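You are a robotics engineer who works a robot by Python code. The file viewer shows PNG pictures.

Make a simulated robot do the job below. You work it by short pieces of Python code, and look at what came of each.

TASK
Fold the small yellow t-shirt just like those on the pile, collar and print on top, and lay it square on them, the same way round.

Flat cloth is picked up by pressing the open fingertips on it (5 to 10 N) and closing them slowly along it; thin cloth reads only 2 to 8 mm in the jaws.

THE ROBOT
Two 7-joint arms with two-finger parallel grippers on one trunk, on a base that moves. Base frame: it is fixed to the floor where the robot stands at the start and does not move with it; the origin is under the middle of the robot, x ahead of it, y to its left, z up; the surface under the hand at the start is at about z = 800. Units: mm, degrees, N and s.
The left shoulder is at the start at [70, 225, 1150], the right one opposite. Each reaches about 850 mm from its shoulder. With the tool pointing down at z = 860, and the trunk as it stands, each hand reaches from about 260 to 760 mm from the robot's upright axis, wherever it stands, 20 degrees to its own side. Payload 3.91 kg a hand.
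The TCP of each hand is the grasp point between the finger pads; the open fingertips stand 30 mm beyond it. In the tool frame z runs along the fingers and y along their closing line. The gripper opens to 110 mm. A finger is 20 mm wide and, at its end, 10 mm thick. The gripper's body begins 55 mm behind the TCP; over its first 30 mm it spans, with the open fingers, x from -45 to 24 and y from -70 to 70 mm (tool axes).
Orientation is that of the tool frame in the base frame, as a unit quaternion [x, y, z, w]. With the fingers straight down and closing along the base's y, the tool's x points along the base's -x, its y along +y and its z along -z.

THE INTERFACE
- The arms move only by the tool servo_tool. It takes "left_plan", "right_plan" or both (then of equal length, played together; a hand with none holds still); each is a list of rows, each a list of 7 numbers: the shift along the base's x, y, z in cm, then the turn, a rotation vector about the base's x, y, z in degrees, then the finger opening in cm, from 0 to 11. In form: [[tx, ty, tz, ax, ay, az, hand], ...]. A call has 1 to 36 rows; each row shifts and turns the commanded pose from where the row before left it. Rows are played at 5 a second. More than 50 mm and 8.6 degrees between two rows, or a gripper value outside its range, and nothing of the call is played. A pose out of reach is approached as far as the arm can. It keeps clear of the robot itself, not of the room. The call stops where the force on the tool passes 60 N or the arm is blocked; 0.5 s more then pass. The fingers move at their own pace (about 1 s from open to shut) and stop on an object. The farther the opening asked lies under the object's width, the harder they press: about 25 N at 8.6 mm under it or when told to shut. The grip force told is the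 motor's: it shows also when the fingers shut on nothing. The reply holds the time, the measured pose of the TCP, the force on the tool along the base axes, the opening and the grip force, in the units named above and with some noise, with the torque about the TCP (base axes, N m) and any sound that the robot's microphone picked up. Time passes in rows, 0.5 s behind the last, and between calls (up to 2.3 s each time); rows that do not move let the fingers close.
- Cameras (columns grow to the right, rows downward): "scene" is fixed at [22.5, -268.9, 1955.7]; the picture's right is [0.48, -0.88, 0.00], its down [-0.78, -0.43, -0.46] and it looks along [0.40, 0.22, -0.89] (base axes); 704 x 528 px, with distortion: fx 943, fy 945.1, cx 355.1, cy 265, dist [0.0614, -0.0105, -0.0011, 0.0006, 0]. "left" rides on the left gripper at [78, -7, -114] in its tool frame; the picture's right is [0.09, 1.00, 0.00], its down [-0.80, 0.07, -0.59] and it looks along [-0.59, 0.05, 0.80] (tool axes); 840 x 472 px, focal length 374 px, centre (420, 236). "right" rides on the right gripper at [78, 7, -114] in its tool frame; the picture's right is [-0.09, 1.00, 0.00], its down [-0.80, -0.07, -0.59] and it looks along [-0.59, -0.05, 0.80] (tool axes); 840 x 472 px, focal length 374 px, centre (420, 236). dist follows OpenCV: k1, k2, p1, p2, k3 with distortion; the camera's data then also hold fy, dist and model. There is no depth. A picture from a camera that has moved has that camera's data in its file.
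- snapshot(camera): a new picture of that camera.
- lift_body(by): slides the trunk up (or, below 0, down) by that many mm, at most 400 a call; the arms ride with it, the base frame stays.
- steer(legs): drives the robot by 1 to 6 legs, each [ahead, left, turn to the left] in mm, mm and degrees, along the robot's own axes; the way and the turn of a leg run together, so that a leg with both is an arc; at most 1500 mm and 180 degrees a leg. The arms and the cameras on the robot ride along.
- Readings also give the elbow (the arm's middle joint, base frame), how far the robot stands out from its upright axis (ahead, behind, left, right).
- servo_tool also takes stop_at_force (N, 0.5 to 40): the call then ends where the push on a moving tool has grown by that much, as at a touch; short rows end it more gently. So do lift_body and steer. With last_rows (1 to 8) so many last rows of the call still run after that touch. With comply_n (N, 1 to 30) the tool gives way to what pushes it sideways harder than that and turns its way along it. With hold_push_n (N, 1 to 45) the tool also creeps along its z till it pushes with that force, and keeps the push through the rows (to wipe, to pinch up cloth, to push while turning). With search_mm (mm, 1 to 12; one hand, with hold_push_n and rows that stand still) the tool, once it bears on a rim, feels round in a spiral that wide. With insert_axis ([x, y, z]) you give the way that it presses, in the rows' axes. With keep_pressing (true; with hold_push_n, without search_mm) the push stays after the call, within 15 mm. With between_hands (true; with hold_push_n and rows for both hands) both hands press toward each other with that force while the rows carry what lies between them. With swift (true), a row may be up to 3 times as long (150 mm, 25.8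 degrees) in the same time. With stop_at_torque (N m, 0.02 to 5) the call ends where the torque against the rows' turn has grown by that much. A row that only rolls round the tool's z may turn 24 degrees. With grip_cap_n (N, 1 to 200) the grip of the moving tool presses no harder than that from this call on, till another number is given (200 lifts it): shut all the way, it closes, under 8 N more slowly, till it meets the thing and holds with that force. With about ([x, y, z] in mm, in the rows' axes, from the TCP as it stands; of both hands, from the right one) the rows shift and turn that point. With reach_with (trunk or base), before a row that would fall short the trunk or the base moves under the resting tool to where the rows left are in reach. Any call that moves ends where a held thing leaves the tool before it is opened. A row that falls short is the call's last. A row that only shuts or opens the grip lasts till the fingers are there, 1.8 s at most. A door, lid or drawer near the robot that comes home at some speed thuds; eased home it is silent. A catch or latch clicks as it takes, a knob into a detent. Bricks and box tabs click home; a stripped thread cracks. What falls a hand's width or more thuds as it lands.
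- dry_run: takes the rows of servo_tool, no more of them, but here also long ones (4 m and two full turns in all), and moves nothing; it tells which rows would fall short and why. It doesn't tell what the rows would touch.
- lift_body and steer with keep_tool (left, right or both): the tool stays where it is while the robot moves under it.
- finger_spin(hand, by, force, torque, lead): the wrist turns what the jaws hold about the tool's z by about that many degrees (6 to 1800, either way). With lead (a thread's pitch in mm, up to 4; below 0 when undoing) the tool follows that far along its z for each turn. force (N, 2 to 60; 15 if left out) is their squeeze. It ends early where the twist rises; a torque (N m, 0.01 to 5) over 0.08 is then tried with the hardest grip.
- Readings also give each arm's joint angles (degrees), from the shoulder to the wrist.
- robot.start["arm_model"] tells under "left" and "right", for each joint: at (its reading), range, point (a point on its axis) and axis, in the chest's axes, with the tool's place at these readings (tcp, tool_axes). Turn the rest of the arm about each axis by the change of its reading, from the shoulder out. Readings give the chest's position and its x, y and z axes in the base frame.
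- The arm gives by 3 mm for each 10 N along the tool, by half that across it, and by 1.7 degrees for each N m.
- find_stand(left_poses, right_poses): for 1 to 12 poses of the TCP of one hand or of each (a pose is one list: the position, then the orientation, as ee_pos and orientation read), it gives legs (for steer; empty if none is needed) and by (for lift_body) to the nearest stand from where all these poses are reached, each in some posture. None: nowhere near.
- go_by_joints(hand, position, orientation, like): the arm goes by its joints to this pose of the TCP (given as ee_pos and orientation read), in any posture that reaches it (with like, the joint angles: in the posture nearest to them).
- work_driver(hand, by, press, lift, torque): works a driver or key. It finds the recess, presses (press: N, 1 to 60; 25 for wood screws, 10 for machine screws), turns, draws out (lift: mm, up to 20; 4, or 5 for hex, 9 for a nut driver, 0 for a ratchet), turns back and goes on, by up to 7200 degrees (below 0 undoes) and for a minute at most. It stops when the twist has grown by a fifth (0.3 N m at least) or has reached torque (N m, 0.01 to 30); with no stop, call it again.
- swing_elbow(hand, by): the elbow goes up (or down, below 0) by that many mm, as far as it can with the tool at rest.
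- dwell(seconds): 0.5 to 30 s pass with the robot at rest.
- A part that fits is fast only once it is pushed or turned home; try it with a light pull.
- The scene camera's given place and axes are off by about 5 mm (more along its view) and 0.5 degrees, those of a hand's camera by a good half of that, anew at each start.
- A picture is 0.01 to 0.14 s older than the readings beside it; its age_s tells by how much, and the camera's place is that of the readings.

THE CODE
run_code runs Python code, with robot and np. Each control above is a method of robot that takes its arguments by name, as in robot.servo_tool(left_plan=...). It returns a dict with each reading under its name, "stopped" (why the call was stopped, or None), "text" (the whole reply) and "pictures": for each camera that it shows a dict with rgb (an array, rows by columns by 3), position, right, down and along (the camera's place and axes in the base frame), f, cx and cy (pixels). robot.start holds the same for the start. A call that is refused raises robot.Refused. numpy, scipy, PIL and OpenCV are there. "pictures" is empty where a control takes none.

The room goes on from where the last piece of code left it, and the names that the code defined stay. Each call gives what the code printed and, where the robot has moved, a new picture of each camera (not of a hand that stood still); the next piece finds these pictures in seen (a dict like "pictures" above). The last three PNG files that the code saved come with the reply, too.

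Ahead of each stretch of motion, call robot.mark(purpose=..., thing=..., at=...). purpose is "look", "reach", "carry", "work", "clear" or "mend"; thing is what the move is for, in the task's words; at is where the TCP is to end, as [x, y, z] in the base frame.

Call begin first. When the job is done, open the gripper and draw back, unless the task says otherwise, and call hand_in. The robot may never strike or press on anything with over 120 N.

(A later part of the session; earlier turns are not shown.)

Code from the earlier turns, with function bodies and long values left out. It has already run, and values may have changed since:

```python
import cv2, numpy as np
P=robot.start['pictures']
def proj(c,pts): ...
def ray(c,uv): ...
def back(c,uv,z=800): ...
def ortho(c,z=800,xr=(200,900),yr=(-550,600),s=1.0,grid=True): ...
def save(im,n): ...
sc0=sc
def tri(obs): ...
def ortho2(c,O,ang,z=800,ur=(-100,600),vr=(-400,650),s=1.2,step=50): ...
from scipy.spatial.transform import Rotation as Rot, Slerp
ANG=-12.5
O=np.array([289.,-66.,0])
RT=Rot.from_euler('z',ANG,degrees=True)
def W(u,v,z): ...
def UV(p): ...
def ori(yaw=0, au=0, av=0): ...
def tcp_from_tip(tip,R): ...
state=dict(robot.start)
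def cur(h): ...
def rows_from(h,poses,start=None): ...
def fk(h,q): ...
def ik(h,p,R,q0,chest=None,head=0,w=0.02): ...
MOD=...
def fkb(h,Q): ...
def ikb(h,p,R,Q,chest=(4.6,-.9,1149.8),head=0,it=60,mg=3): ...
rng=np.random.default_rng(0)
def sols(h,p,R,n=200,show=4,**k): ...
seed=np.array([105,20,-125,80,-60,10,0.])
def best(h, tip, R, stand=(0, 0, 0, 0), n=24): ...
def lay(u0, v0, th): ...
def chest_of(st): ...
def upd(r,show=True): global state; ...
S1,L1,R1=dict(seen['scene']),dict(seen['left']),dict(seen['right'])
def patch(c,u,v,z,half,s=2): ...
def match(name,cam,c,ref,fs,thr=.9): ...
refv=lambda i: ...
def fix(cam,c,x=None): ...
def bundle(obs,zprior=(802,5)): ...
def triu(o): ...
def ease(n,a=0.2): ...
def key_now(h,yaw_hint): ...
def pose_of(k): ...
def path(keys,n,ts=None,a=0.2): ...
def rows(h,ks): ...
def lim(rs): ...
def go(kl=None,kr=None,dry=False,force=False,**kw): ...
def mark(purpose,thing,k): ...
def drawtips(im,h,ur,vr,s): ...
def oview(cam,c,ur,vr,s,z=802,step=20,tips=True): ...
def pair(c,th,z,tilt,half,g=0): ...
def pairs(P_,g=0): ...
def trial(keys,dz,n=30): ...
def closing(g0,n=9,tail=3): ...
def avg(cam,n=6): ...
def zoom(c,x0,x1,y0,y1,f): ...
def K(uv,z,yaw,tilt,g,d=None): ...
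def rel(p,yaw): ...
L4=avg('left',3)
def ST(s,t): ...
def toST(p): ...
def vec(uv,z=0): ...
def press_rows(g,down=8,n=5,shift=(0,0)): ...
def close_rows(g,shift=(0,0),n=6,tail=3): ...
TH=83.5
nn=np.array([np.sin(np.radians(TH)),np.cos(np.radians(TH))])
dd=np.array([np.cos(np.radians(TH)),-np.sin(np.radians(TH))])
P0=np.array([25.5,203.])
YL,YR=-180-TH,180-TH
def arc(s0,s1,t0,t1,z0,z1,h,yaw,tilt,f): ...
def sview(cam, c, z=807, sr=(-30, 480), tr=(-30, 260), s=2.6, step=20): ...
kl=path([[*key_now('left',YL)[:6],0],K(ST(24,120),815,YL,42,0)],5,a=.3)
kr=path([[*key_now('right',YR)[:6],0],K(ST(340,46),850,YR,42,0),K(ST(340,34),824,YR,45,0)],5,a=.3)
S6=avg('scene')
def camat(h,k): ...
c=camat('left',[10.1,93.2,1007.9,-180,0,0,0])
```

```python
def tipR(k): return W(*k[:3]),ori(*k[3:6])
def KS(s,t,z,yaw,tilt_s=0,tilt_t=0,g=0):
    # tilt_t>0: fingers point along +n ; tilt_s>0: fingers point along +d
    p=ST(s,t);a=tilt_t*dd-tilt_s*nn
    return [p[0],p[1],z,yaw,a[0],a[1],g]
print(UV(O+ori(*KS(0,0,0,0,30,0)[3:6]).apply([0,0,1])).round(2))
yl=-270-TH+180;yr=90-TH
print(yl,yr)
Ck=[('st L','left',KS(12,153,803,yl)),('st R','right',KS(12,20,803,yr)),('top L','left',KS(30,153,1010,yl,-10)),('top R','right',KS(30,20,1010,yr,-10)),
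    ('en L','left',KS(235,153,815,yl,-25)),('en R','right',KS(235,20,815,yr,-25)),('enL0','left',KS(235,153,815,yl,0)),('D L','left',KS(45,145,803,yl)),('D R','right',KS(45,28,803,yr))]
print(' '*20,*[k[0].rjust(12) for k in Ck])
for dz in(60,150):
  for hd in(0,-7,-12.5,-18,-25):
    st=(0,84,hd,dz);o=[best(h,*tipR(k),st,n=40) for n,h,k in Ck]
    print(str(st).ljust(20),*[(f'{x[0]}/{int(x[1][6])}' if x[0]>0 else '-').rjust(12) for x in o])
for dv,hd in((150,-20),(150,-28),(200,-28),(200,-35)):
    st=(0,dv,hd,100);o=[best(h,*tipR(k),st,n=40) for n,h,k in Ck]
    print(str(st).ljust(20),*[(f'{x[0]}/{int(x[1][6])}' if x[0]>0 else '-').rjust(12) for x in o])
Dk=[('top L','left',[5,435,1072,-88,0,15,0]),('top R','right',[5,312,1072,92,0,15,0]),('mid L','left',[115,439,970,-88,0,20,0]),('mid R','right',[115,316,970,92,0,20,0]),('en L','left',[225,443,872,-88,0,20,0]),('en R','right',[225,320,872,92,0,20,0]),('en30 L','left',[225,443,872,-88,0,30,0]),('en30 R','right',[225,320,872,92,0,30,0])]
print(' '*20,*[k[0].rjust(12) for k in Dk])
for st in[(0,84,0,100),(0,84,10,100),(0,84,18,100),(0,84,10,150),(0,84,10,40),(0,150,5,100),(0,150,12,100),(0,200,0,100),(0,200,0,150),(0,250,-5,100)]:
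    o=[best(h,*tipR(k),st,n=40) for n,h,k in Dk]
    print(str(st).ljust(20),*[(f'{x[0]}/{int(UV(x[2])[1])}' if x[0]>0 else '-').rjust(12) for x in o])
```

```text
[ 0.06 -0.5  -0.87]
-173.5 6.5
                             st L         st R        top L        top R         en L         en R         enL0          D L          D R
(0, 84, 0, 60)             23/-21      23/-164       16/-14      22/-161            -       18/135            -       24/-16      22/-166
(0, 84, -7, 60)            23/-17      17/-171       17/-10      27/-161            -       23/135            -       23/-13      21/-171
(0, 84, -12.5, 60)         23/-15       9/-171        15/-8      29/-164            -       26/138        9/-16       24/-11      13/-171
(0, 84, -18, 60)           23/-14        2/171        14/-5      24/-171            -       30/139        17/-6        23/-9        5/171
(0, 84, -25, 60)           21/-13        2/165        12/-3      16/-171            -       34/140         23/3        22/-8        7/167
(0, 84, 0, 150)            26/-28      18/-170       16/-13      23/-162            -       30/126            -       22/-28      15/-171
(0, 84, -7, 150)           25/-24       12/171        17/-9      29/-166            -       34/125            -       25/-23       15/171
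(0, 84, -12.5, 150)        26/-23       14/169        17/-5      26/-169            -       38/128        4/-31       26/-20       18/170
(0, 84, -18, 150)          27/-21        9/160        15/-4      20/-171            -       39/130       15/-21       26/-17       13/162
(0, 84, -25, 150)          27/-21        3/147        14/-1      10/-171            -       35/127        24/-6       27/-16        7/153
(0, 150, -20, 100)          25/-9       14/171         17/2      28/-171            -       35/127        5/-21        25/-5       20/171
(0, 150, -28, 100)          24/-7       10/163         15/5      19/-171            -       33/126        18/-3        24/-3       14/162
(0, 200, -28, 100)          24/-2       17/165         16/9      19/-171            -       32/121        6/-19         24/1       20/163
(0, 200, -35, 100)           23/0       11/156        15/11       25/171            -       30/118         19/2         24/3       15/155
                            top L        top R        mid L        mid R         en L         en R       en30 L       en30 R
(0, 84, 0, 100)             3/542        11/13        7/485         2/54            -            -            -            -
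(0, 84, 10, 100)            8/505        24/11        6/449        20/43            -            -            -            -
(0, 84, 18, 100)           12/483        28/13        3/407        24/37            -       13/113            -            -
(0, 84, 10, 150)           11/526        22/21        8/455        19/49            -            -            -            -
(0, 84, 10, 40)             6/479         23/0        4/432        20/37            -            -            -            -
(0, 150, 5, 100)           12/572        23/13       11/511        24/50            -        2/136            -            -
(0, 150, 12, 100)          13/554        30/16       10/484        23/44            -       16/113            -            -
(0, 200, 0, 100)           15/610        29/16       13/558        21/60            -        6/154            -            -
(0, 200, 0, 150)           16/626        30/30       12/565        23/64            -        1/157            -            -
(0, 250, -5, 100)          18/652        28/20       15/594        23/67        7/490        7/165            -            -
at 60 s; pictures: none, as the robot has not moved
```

```python
def best7(h,k,stand,n=30):
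    m=MOD[h];tip,R=tipR(k);chest=chest_of(stand)
    Q=seed+rng.normal(0,1,(n,7))*[20,20,15,25,15,30,20];Q[:,6]+=(150 if h=='right' and k[3]<60 else 0);Q=np.clip(Q,m['lo'],m['hi'])
    Q,e,el=ikb(h,tcp_from_tip(tip,R),R,Q,chest=chest,head=stand[2],it=30,mg=1)
    ok=(e<2)&(Q[:,0]>40)&(Q[:,2]<-60)&(Q[:,4]<20)&(Q[:,6]>-120)
    if not ok.any(): return -1,None,None
    mar=np.minimum(Q-m['lo'],m['hi']-Q).min(1)-999*~ok
    i=mar.argmax();return int(mar[i]),Q[i].round(0),el[i].round(0)
for du in(0,-60):
 for dv in(150,220,290):
  for hd in(-25,-33,-41,-49):
    st=(du,dv,hd,100)
    a=best7('right',KS(12,20,803,yr+8),st)[0];b=best7('right',KS(40,20,1000,yr+15),st)[0]
    e=[best7('left',KS(s,153,818,yl,5),st)[0] for s in(230,270,310,350)]
    print(st,'startR',a,'topR',b,'endL',e)
```

```text
(0, 150, -25, 100) startR 12 topR 9 endL [21, 12, -1, -1]
(0, 150, -33, 100) startR 5 topR 11 endL [27, 25, 17, 3]
(0, 150, -41, 100) startR -1 topR 3 endL [27, 27, 26, 21]
(0, 150, -49, 100) startR -1 topR -1 endL [27, 27, 27, 26]
(0, 220, -25, 100) startR 15 topR 12 endL [4, -1, -1, -1]
(0, 220, -33, 100) startR 15 topR 16 endL [19, 8, -1, -1]
(0, 220, -41, 100) startR 8 topR 14 endL [26, 23, 12, -1]
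(0, 220, -49, 100) startR 1 topR 6 endL [26, 26, 26, 17]
(0, 290, -25, 100) startR 19 topR 18 endL [-1, -1, -1, -1]
(0, 290, -33, 100) startR 22 topR 21 endL [-1, -1, -1, -1]
(0, 290, -41, 100) startR 17 topR 24 endL [17, 2, -1, -1]
(0, 290, -49, 100) startR 10 topR 16 endL [26, 21, 6, -1]
(-60, 150, -25, 100) startR 10 topR 16 endL [14, 1, -1, -1]
(-60, 150, -33, 100) startR 1 topR 7 endL [25, 20, 6, -1]
(-60, 150, -41, 100) startR -1 topR -1 endL [26, 26, 25, 12]
(-60, 150, -49, 100) startR -1 topR -1 endL [26, 26, 26, 25]
(-60, 220, -25, 100) startR 20 topR 19 endL [-1, -1, -1, -1]
(-60, 220, -33, 100) startR 11 topR 18 endL [11, -1, -1, -1]
(-60, 220, -41, 100) startR 1 topR 9 endL [25, 17, -1, -1]
(-60, 220, -49, 100) startR -1 topR -1 endL [27, 25, 23, -1]
(-60, 290, -25, 100) startR 24 topR 24 endL [-1, -1, -1, -1]
(-60, 290, -33, 100) startR 21 topR 25 endL [-1, -1, -1, -1]
(-60, 290, -41, 100) startR 13 topR 18 endL [7, -1, -1, -1]
(-60, 290, -49, 100) startR 2 topR 9 endL [25, 9, -1, -1]
at 60 s; pictures: none, as the robot has not moved
```

```python
Dk=[('top L','left',[5,433,1072,-88,0,10,0]),('top R','right',[5,313,1072,92,0,10,0]),('mid L','left',[115,437,970,-88,0,5,0]),('mid R','right',[115,317,970,92,0,5,0]),('en L','left',[228,441,868,-88,0,0,0]),('en R','right',[228,321,868,92,0,0,0]),('en10 L','left',[228,441,868,-88,0,10,0]),('en10 R','right',[228,321,868,92,0,10,0])]
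print(' '*20,*[k[0].rjust(10) for k in Dk])
for st in[(0,120,8,100),(0,120,14,100),(0,150,2,100),(0,150,8,100),(0,150,14,100),(0,150,8,40),(0,180,0,100),(0,180,6,100),(0,180,12,100),(0,180,6,40),(0,220,-3,100),(0,220,3,100),(0,220,10,100)]:
    o=[best7(h,k,st,n=50) for n,h,k in Dk]
    print(str(st).ljust(20),*[(f'{x[0]}/{int(UV(x[2])[1])}' if x[0]>0 else '-').rjust(10) for x in o])
```

```text
top L      top R      mid L      mid R       en L       en R     en10 L     en10 R
(0, 120, 8, 100)         11/549      20/17     17/547      18/38     21/488      19/73      5/396      13/98
(0, 120, 14, 100)        15/540      13/24     19/526      22/41     19/456      22/69          -      20/84
(0, 150, 2, 100)         13/592      21/17     17/580      21/43     21/530      16/77     14/472      8/108
(0, 150, 8, 100)         16/575      24/19     19/563      18/39     21/507      22/75      9/424      20/93
(0, 150, 14, 100)        13/568      24/23     19/541      16/40     17/477      22/70          -      21/83
(0, 150, 8, 40)          11/558       18/8     17/553      22/34     19/509      21/67      9/441      19/84
(0, 180, 0, 100)         15/615      27/19     14/608      23/49     21/553      18/80     15/501     12/111
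(0, 180, 6, 100)         15/605      28/20     20/584      21/44     21/532      22/78     12/464      20/95
(0, 180, 12, 100)        20/578      23/22     19/569      23/47     19/506      22/72          -      21/85
(0, 180, 6, 40)          10/591       19/8     18/572      19/34     20/534      22/70     12/474      19/86
(0, 220, -3, 100)        15/637      29/21     18/622      22/49     22/580      21/86     16/532     15/114
(0, 220, 3, 100)         19/630      22/19     19/605      25/51     22/561      23/81     15/505     20/100
(0, 220, 10, 100)        18/617      20/22     20/584      21/47     19/536      23/75      2/458      20/88
at 60 s; pictures: none, as the robot has not moved
```

```python
def base_uv():
    b=state['robot x, y, heading'];return UV([b[0],b[1],0])[:2],b[2]
print(base_uv())
def emu(k,buv,hd,dz=0):
    # key as it must be now, so that it becomes k when the base stands at buv with heading hd (trunk moved by dz)
    b,h0=base_uv();a=h0-hd;Rz=Rot.from_euler('z',a,degrees=True)
    p=Rz.apply([k[0]-buv[0],k[1]-buv[1],0])[:2]+b;t=Rz.apply([k[4],k[5],0])
    return [p[0],p[1],k[2]-dz,k[3]+a,t[0],t[1],k[6]]
ST1=((-298,200),-31)
kL,kR=key_now('left',YL),key_now('right',YR)
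def rel2(k,yaw,tilt):
    p=np.array(k[:2]);z=k[2]
    return [K(p-1*nn,z+2,yaw,tilt,9),K(p-2*nn,z+4,yaw,tilt,14),K(p-3*nn,z+4.5,yaw,tilt,14),K(p-6*nn,z+5.5,yaw,tilt,14),K(p-14*nn,z+9,yaw,tilt,14),K(p-24*nn,z+16,yaw,tilt,14),K(p-32*nn,z+28,yaw,tilt-2,14)]
kl=rel2(kL,YL,42);kr=rel2(kR,YR,45)
eL=emu(KS(12,153,925,yl,g=34),*ST1);eR=emu(KS(12,20,925,yr+8,g=34),*ST1);print(np.round(eL),np.round(eR))
kl+=list(path([kl[-1],K(ST(15,90),900,YL+25,25,22),eL],19,[0,.3,1],a=.15))
kr+=list(path([kr[-1],K(ST(320,5),905,YR-10,30,22),eR],19,[0,.25,1],a=.15))
go(kl,kr,dry=True)
# the fold itself, emulated
CL=[KS(12,153,803,yl),KS(30,153,900,yl),KS(90,153,990,yl,-5),KS(200,153,990,yl,-5),KS(280,153,820,yl,0)]
CR=[KS(12,20,803,yr+8),KS(30,20,900,yr+12),KS(90,20,990,yr+12,-5),KS(200,20,990,yr+8,-5),KS(280,20,820,yr+8,0)]
r=robot.dry_run(left_plan=rows('left',kl[6::3]+[kl[-1]]+[emu(k,*ST1) for k in CL]),right_plan=rows('right',kr[6::3]+[kr[-1]]+[emu(k,*ST1) for k in CR]));print(len(kl[6::3])+1,r['text'])
```

```text
(array([-298.62680469,   85.69668325]), -0.1)
[ 106.  338.  925. -143.    0.    0.   34.] [  1. 257. 925.  45.   0.   0.  34.]
max step {'left_plan': (np.float64(16.9), np.float64(9.6)), 'right_plan': (np.float64(43.1), np.float64(4.2))}
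DRY: right hand would fall short: row 12, 13 (row 12: joint 4 at its end (1 is at the shoulder); short by 5.0 mm and 1.0 degrees; the last pose is in reach with the trunk moved by -300.0 mm; with reach_with the robot looks for a place from which the rows are in reach)
8 left hand would fall short: row 13 (row 13: the arm would meet the robot's body; short by 45.0 mm and 1.0 degrees; the last pose is in reach with the trunk moved by -150.0 mm; with reach_with the robot looks for a place from which the rows are in reach)
right hand would fall short: row 5, 6, 7, 8, 9, 10, 11, 12, 13 (row 5: the arm would meet the robot's body; short by 43.0 mm and 6.0 degrees; another posture of the arm reaches the last pose; with reach_with the robot looks for a place from which the rows are in reach)
at 60 s; pictures: scene
```

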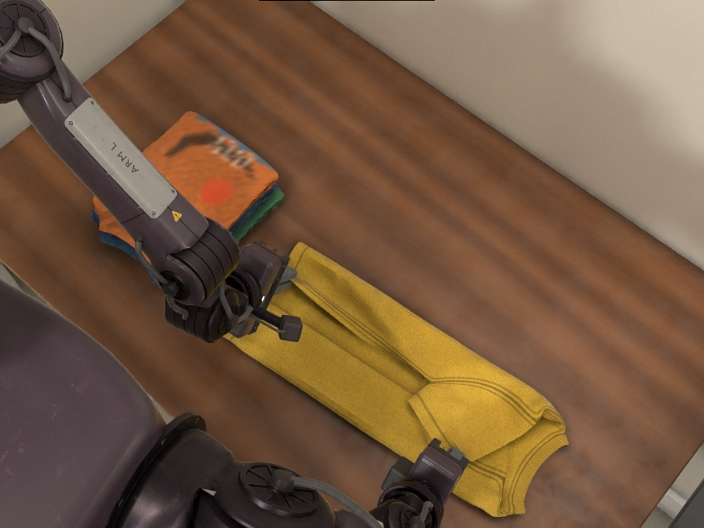

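```python
def mk(n):
    kl=rel2(kL,YL,42);kr=rel2(kR,YR,45)
    kl[-1]=K(np.array(kL[:2])-29*nn,kL[2]+30,YL,39,14);kr[-1]=K(np.array(kR[:2])-28*nn,kR[2]+30,YR,41,14)
    kl+=list(path([kl[-1],K(ST(5,125),905,YL+30,20,22),eL],n,[0,.3,1],a=.12))
    kr+=list(path([kr[-1],K(ST(335,50),905,YR-3,26,20),K(ST(260,95),925,YR-20,6,30),eR],n,[0,.17,.42,1],a=.12))
    return kl,kr
kl,kr=mk(21)
go(kl,kr,dry=True)
def dr(kl,kr):
    r=robot.dry_run(left_plan=rows('left',kl),right_plan=rows('right',kr));print(len(kl),r['text'])
pl=list(kl[6::2]);pr=list(kr[6::2]);print(len(pl))
dr(pl+[emu(k,*ST1) for k in path(CL,20,a=.01)[::1]],pr+[emu(k,*ST1) for k in path(CR,20,a=.01)])
dr(pl+[emu(k,*ST1) for k in [CL[0]]+list(path(CL,20,a=.01))],pr+[emu(k,*ST1) for k in [CR[0]]+list(path(CR,20,a=.01))])
```

```text
max step {'left_plan': (np.float64(17.3), np.float64(7.6)), 'right_plan': (np.float64(40.0), np.float64(6.5))}
DRY: every row is in reach
11
31 left hand would fall short: row 30, 31 (row 30: the arm would meet the robot's body; short by 19.0 mm and 0.0 degrees; the last pose is in reach with the trunk moved by -150.0 mm; with reach_with the robot looks for a place from which the rows are in reach)
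32 left hand would fall short: row 31, 32 (row 31: the arm would meet the robot's body; short by 19.0 mm and 0.0 degrees; the last pose is in reach with the trunk moved by -150.0 mm; with reach_with the robot looks for a place from which the rows are in reach)
at 60 s; pictures: scene
```

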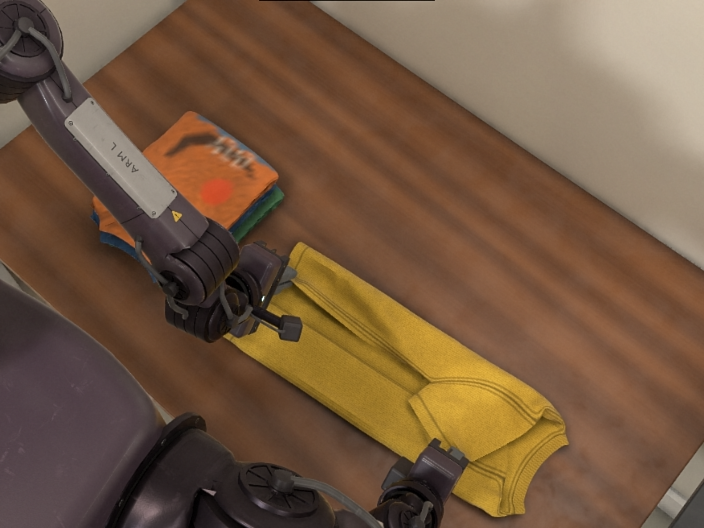

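```python
mark('clear','small yellow t-shirt, second fold',kr[-1])
r=go(kl,kr)
S7=avg('scene');save(sview('scene',S7),'a.png')
```

```text
max step {'left_plan': (np.float64(17.3), np.float64(7.6)), 'right_plan': (np.float64(40.0), np.float64(6.5))}
t 66.8 stopped None base [16.0, 82.3, -0.1] chest z 1299.6
  left tip uv [106.2 338.1 925.2] F [-2.1, 0.9, 0.4] open 33.7 grip 0.1 q [  93.   39. -109.  105.  -73.   -2.   -0.]
  right tip uv [  1.9 258.5 923.9] F [1.3, 1.0, -0.7] open 32.3 grip 0.1 q [  92.   -8. -107.   95.  -73.    0.  160.]
  | left joints allow a turn about the tool's z of: [180.0, -170.0]
  | right joints allow a turn about the tool's z of: [10.0, -170.0]
at 67 s; pictures: scene, right, left, a.png
```

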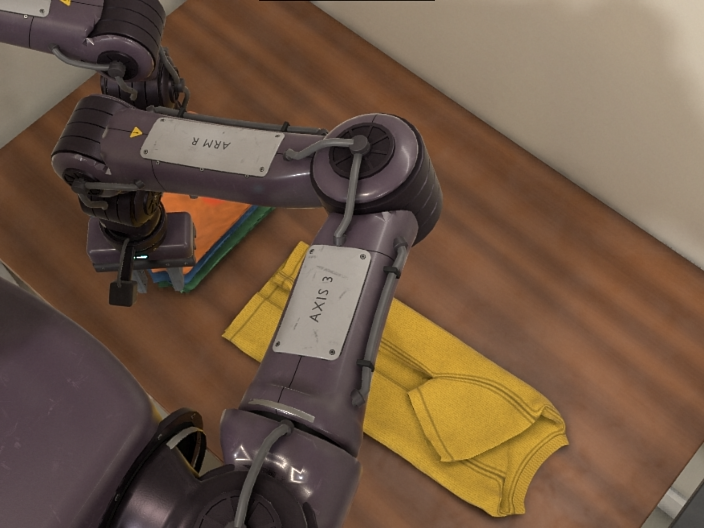

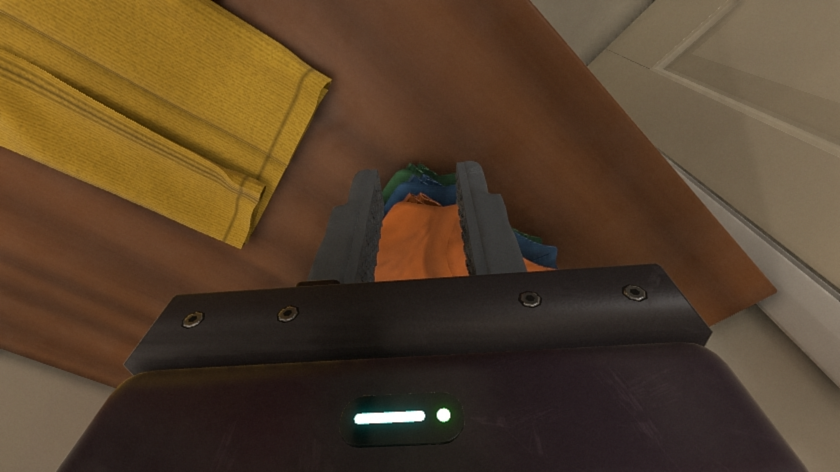

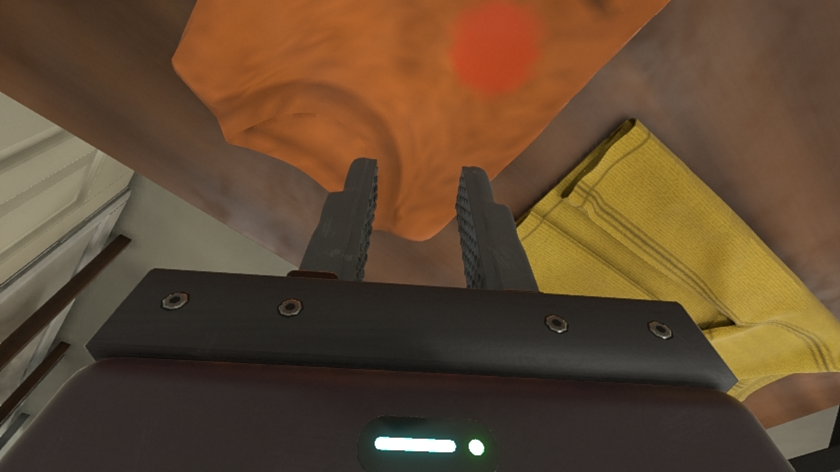

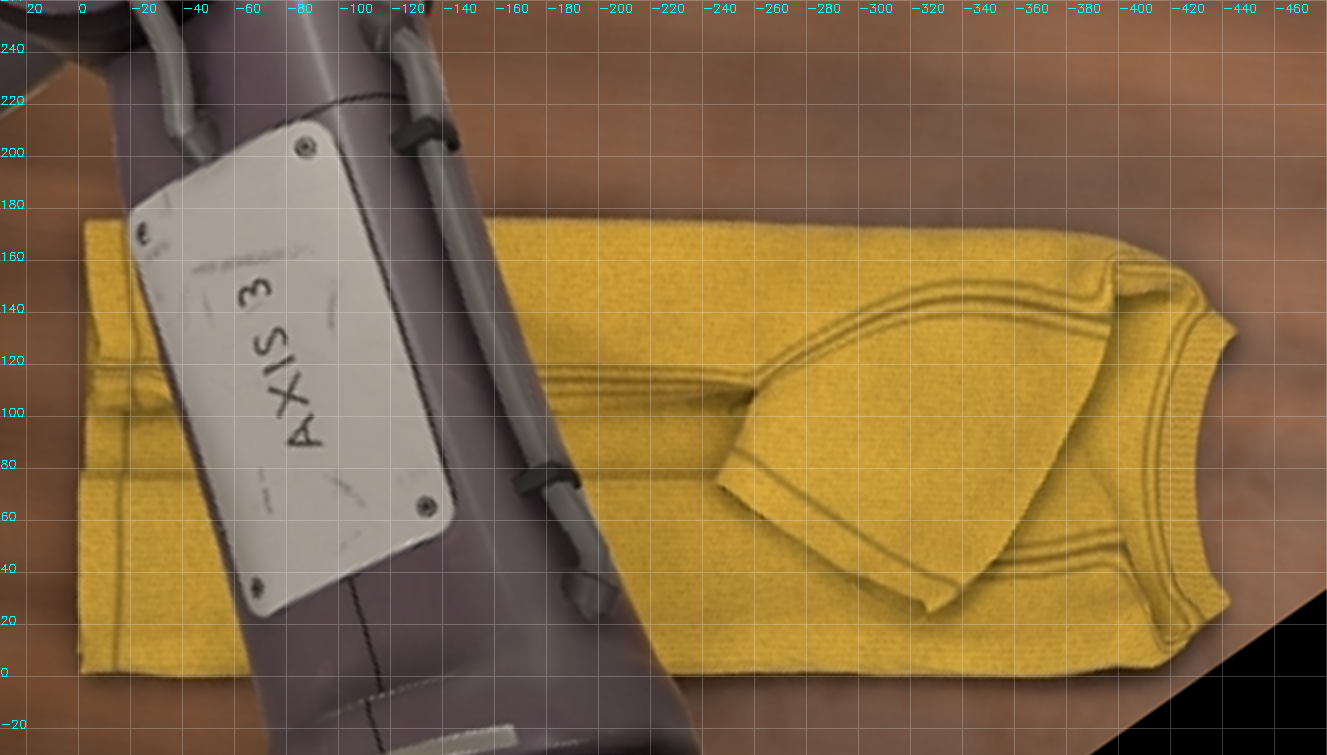

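```python
L7=avg('left',3);R7=avg('right',3)
l7=fix('left',L7);r7=fix('right',R7)
print('bars on floor',[UV(back(l7,p,0)[0]).round(0) for p in[(124,240),(63,347),(134,172),(128,195)]])
print('door foot',[UV(back(r7,p,0)[0]).round(0) for p in[(590,65),(655,0)]])
S=fix('scene',sc0)
print('pile collar tip L',triu([(S,(100.3,231)),(l7,(228,141))]))
print('pile corner L',triu([(S,(93,200)),(l7,(173,63))]))
print('pile corner R',triu([(S,(186,273.5)),(l7,(428,239))]))
print('pile sun',triu([(S,(216.7,191.7)),(l7,(495,47))]))
save(ortho2(l7,(289,-66),ANG,z=852,ur=(-30,290),vr=(230,510),s=3,step=20),'a.png')
save(np.hstack([sview('left',L7,sr=(-40,160),tr=(-30,210),s=3),sview('right',R7,sr=(-40,160),tr=(-30,210),s=3)]),'b.png')
save(np.hstack([zoom(L7,500,760,100,320,3),zoom(R7,100,360,50,270,3)]),'c.png')
```

```text
bars on floor [array([-1152.,   622.,     0.]), array([-1988.,   626.,     0.]), array([-846.,  688.,    0.]), array([-947.,  674.,    0.])]
door foot [array([-182.,  695.,    0.]), array([-370.,  691.,    0.])]
pile collar tip L (array([ 18.5, 413.2, 850.2]), [array([-0.1, -0. ]), array([ 0.2, -0. ])])
pile corner L (array([ 43. , 453.2, 855.6]), [array([-0.1, -0. ]), array([ 0.2, -0. ])])
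pile corner R (array([ 48.9, 277. , 857.2]), [array([ 1.2, -0.2]), array([-2.1,  0.4])])
pile sun (array([161.8, 335.4, 858.2]), [array([ 0.3, -0.2]), array([-1. ,  0.4])])
at 67 s; pictures: a.png, b.png, c.png
```

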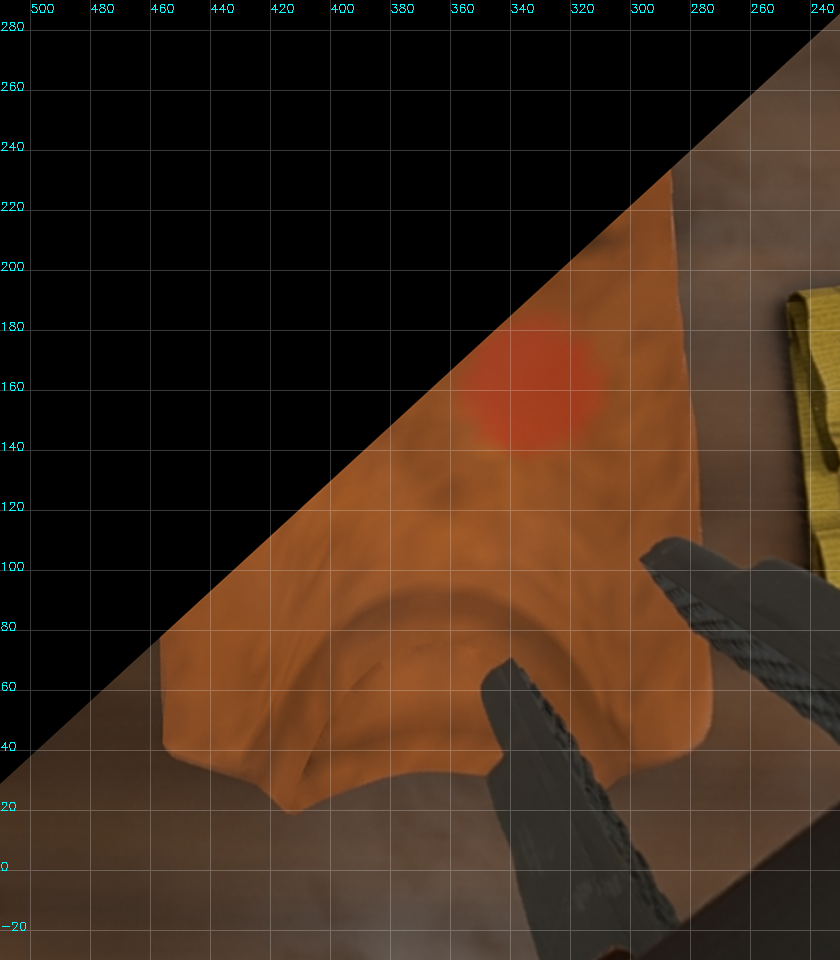

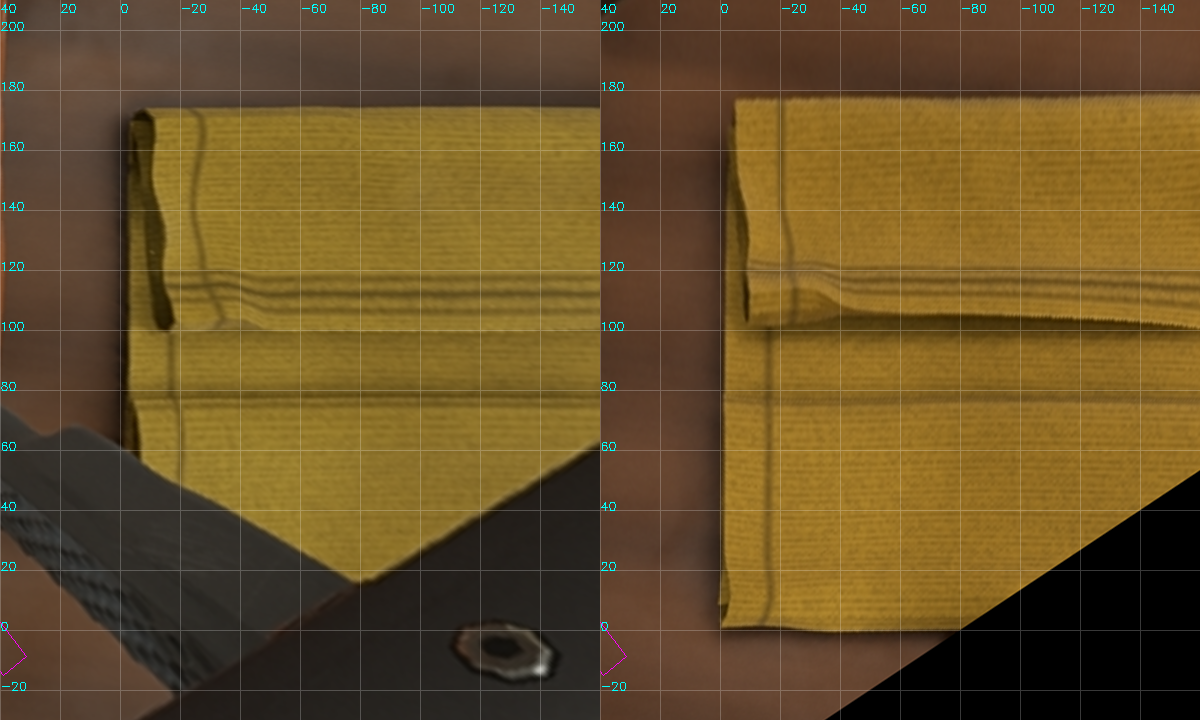

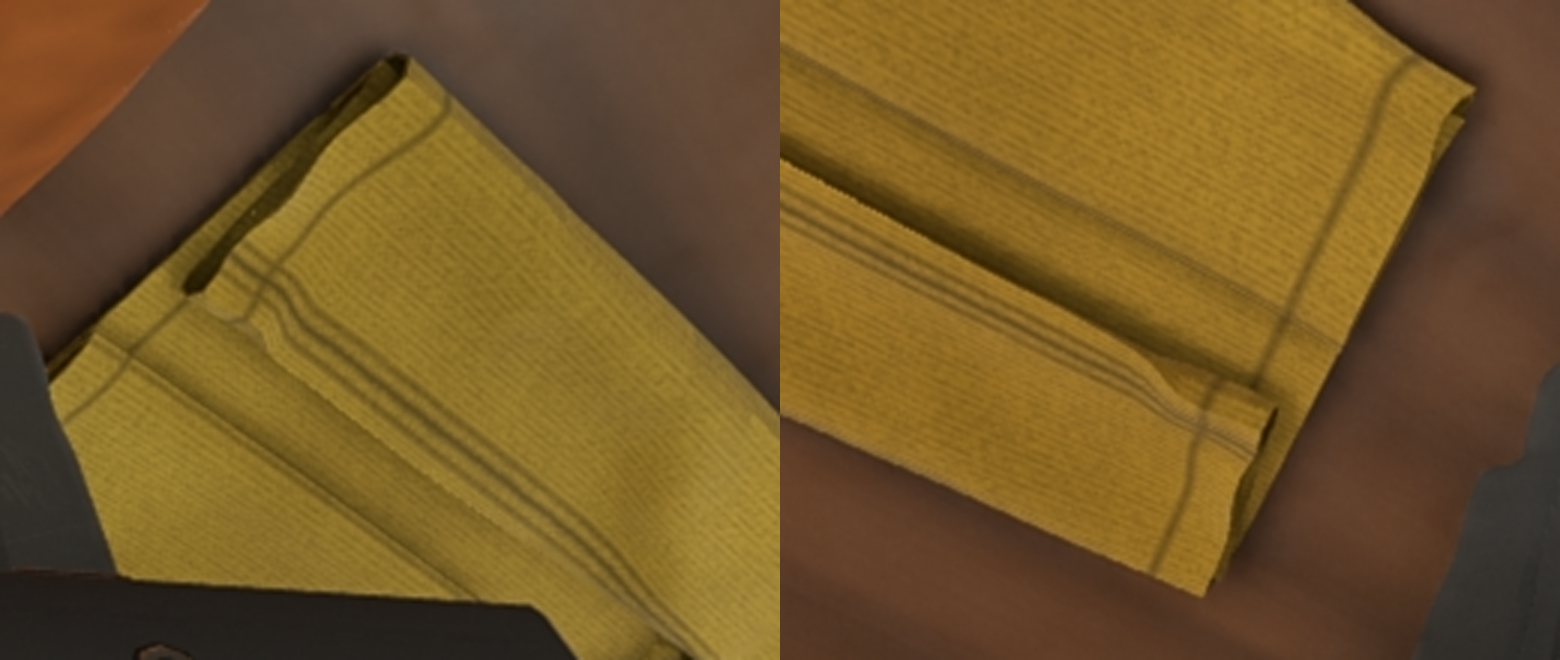

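```python
def leg_to(buv,hd):
    b,h0=base_uv();d=RT.apply([buv[0]-b[0],buv[1]-b[1],0]);th=hd-h0
    d=Rot.from_euler('z',-h0-th/2,degrees=True).apply(d)/np.sinc(th/360)
    return [round(float(d[0]),1),round(float(d[1]),1),round(float(th),1)]
lg=leg_to(*ST1);print(lg)
mark('reach','small yellow t-shirt, hem corners',KS(12,20,925,yr+8))
r=upd(robot.steer(legs=[lg]));print(base_uv(),toST(key_now('left',yl)),toST(key_now('right',yr)))
```

```text
[-5.5, 115.6, -30.9]
t 68.8 stopped None base [43.9, 195.5, -30.1] chest z 1299.6
  left tip uv [178.9 218.6 925.6] F [-1.7, 2.1, -0.6] open 33.7 grip 0.0 q [  93.   39. -109.  105.  -73.   -2.   -0.]
  right tip uv [ 48.6 201.6 924.5] F [0.4, -0.3, 0.1] open 32.3 grip 0.0 q [  92.   -7. -106.   96.  -73.    0.  160.]
(array([-295.88911039,  202.25205649]), -30.1) [  1.9 154.2] [ 4.1 22.8]
at 69 s; pictures: scene, right, left
```

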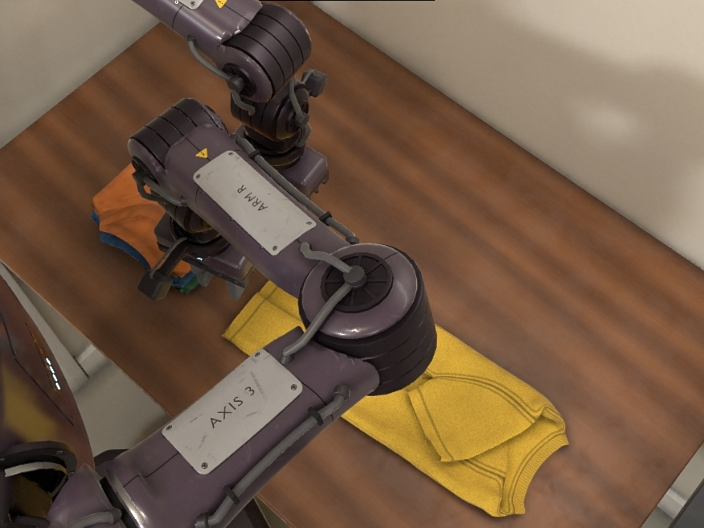

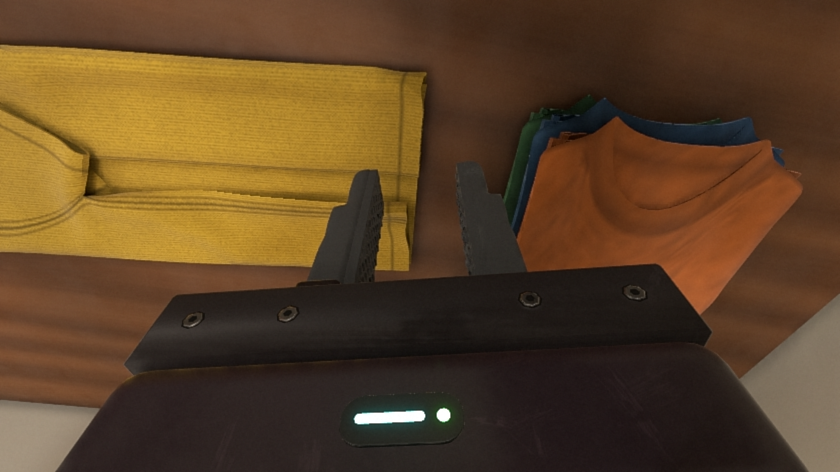

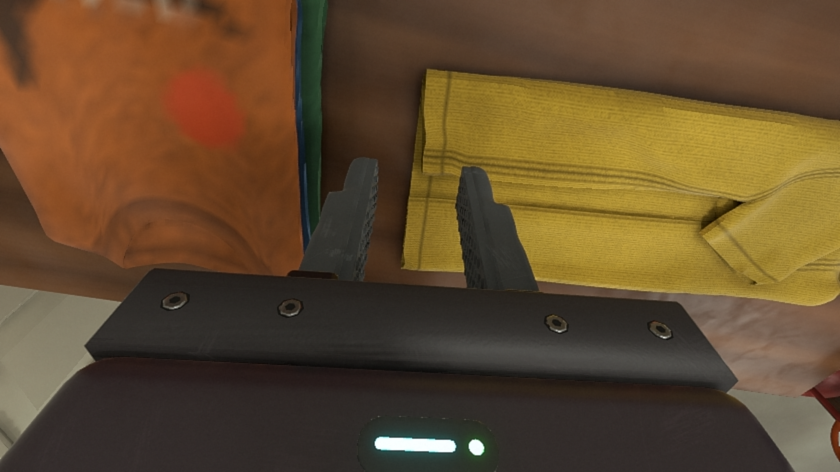

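```python
gL=KS(22.5,154,820,yl,g=29);gR=KS(21,20,820,yr+6,g=29)
kl=path([key_now('left',yl),gL],7,a=.3);kr=path([key_now('right',yr),gR],7,a=.3)
mark('reach','small yellow t-shirt, hem corners',kr[-1])
r=go(kl,kr)
if r:
    L8=avg('left',2);R8=avg('right',2)
    save(np.hstack([sview('left',L8,sr=(-30,70),tr=(100,200),s=6,step=10),sview('right',R8,sr=(-30,70),tr=(-30,70),s=6,step=10)]),'a.png')
```

```text
max step {'left_plan': (np.float64(20.0), np.float64(0.2)), 'right_plan': (np.float64(19.7), np.float64(0.5))}
t 70.8 stopped None base [44.0, 195.7, -30.2] chest z 1299.9
  left tip uv [181.7 199.  820.1] F [-1.0, 0.9, 1.1] open 29.0 grip 0.0 q [  81.   31. -114.   91.  -62.   -8.   -7.]
  right tip uv [ 48.2 185.4 819.7] F [0.9, -0.9, 1.0] open 29.4 grip 0.1 q [  79.   -7. -115.   86.  -66.  -10.  153.]
  | left joints allow a turn about the tool's z of: [180.0, -190.0]
  | right joints allow a turn about the tool's z of: [30.0, -130.0]
at 71 s; pictures: scene, right, left, a.png
```

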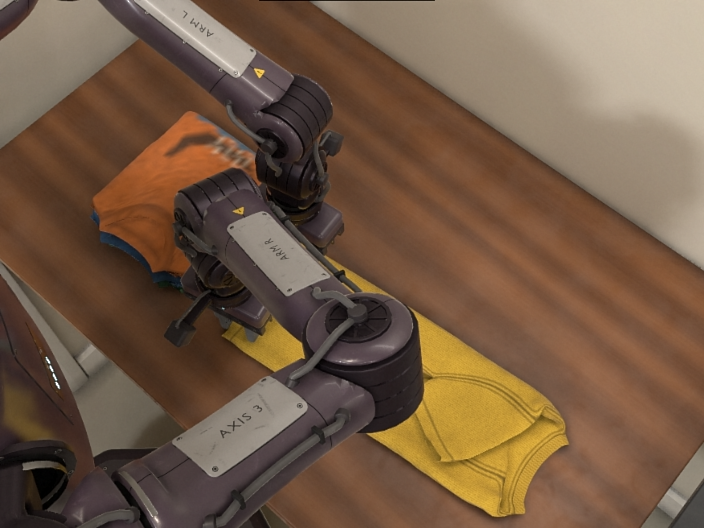

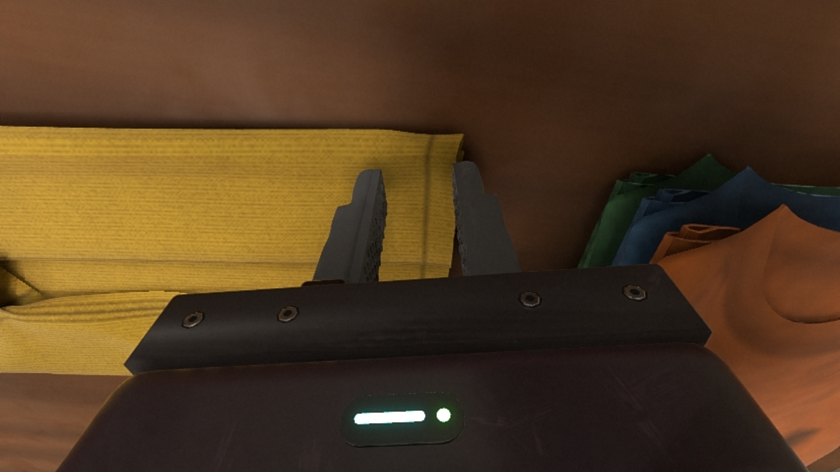

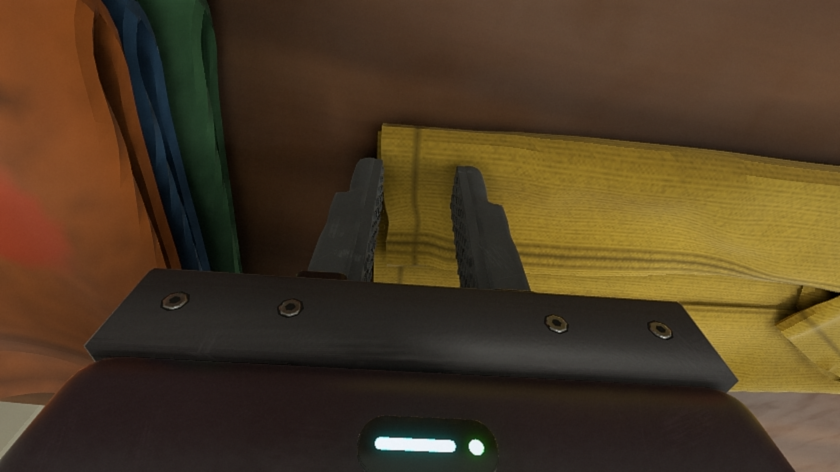

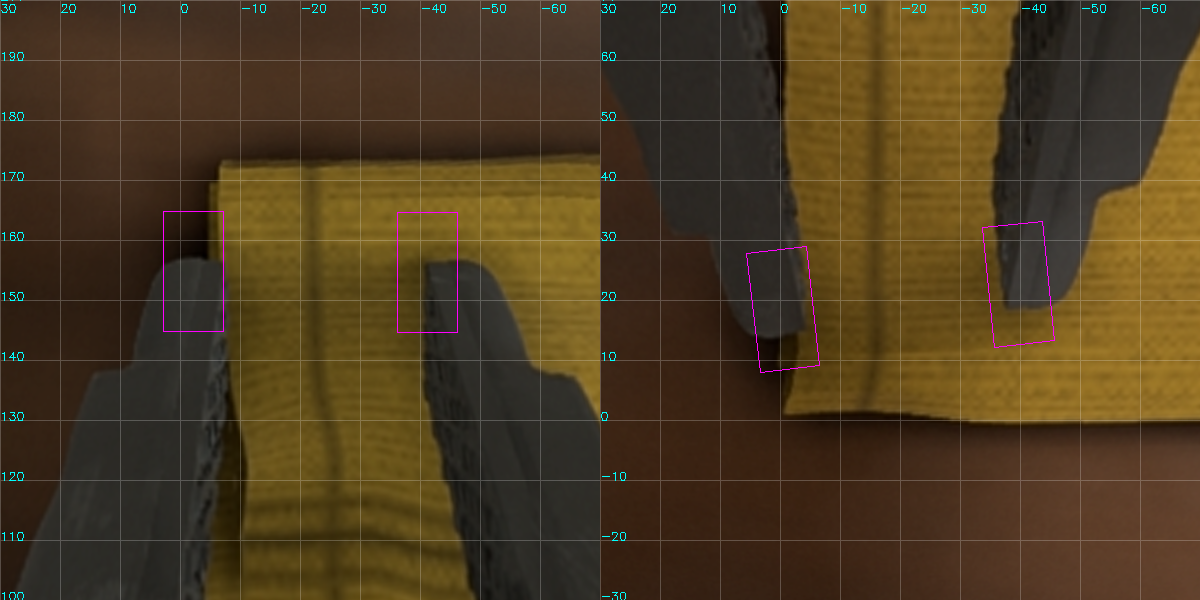

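```python
mark('work','small yellow t-shirt, pinch the hem corners',KS(23,20,804,yr+6))
r=upd(robot.servo_tool(left_plan=press_rows(29,9,6,4.5*dd),right_plan=press_rows(29.4,9,6,3*dd),hold_push_n=7))
if state['left_force'][2]>4 and state['right_force'][2]>4:
    r=upd(robot.servo_tool(left_plan=close_rows(29,1.5*dd,n=6,tail=4),right_plan=close_rows(29.4,1.5*dd,n=6,tail=4),hold_push_n=7))
print(toST(key_now('left',yl)),toST(key_now('right',yr)))
```

```text
t 72.6 stopped None base [44.0, 195.7, -30.2] chest z 1300.0
  left tip uv [182.2 194.3 804.8] F [-0.5, 1.7, 6.6] open 29.0 grip 0.1 q [  79.   29. -114.   88.  -60.   -8.   -8.]
  right tip uv [ 48.  181.8 806.4] F [0.3, 1.8, 2.3] open 29.4 grip 0.4 q [  77.   -6. -116.   85.  -64.  -11.  152.]
  | left joints allow a turn about the tool's z of: [180.0, -190.0]
  | right joints allow a turn about the tool's z of: [30.0, -120.0]
[ 26.4 154.7] [23.7 19.9]
at 73 s; pictures: scene, right, left
```

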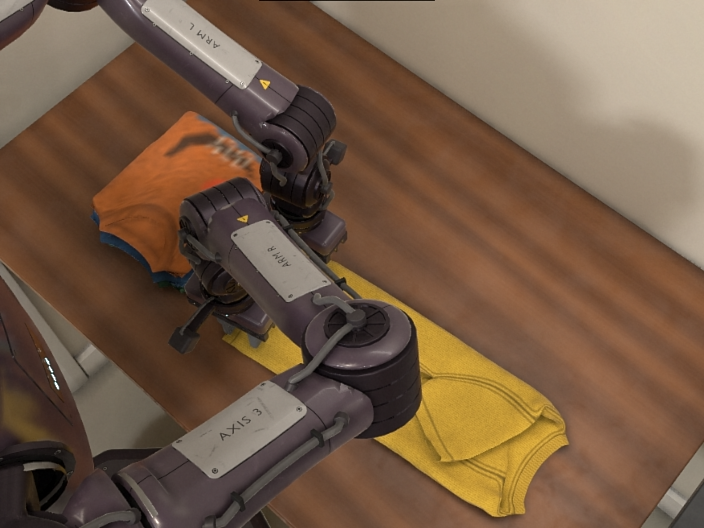

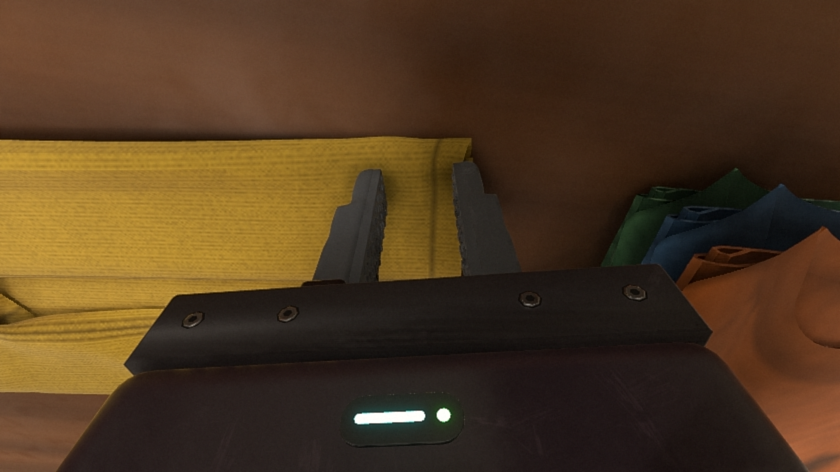

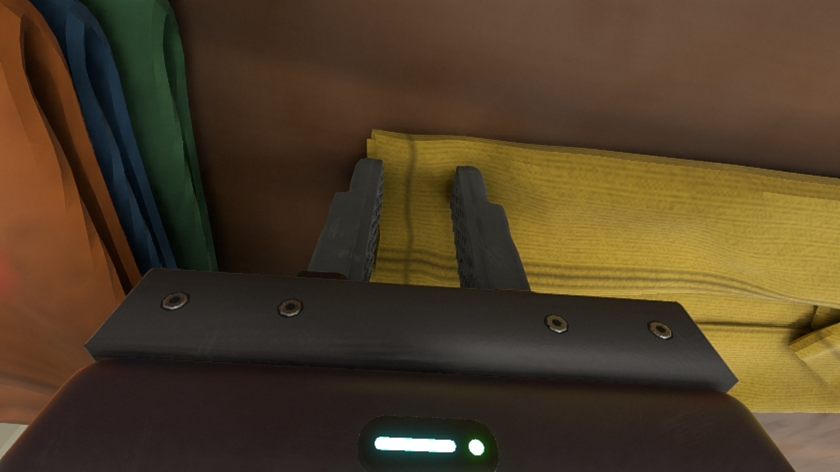

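```python
hl=[[0,0,0,0,0,0,2.9]]*5;hr=[[0,0,0,0,0,0,2.94]]*5
r=upd(robot.servo_tool(left_plan=hl+close_rows(29,1.5*dd,n=6,tail=4),right_plan=hr+close_rows(29.4,1.5*dd,n=6,tail=4),hold_push_n=7.5))
print(toST(key_now('left',yl)),toST(key_now('right',yr)))
```

```text
t 81.8 stopped None base [44.0, 195.7, -30.2] chest z 1300.0
  left tip uv [182.5 192.3 804.4] F [-0.6, 1.7, 7.5] open 2.3 grip 24.9 q [  79.   29. -114.   87.  -61.   -8.   -8.]
  right tip uv [ 48.3 181.6 805.1] F [2.9, 3.0, 7.1] open 6.3 grip 2.4 q [  77.   -7. -116.   84.  -64.  -11.  152.]
  | left joints allow a turn about the tool's z of: [180.0, -190.0]
  | right joints allow a turn about the tool's z of: [30.0, -120.0]
[ 28.4 154.8] [23.8 20.2]
at 82 s; pictures: scene, right, left
```

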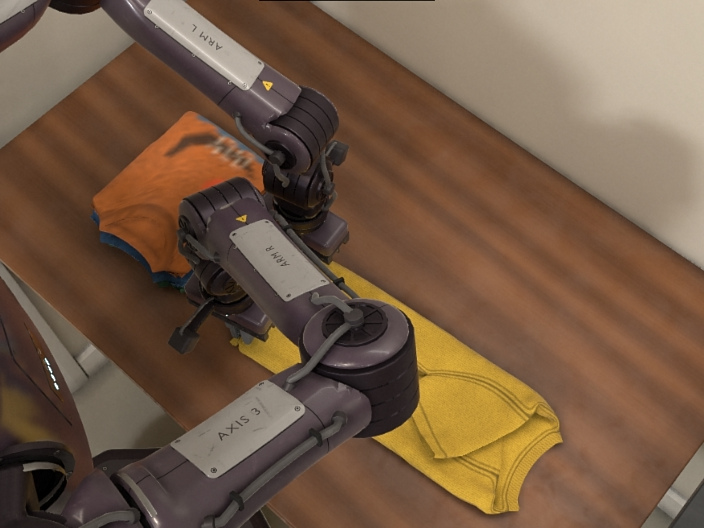

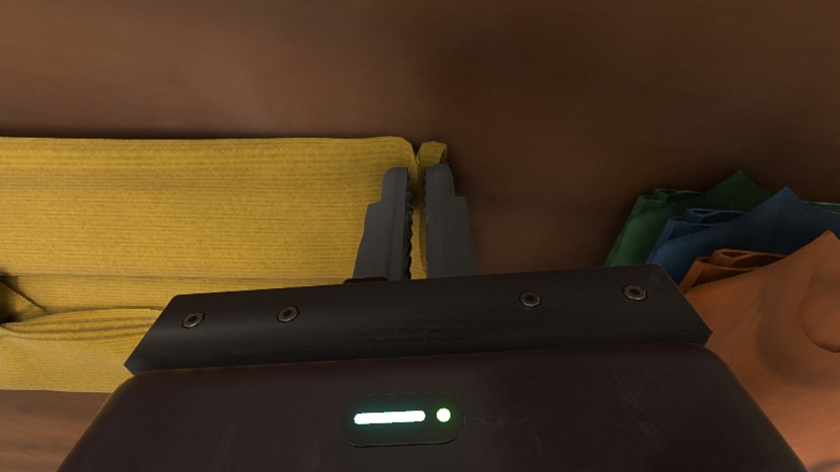

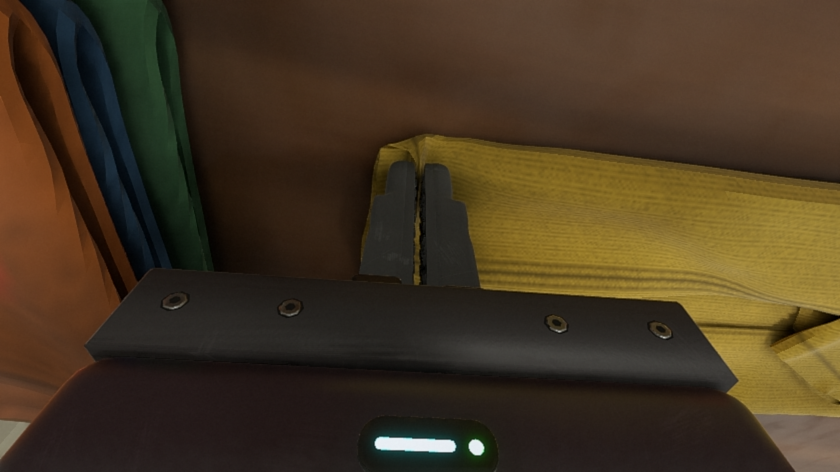

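```python
L9=avg('left',3);R9=avg('right',3)
save(np.hstack([zoom(L9,330,510,110,300,4),zoom(R9,330,510,110,300,4)]),'a.png')
S9=avg('scene');save(sview('scene',S9),'b.png');save(zoom(S9,210,300,300,380,10),'c.png')
```

```text
at 82 s; pictures: a.png, b.png, c.png
```

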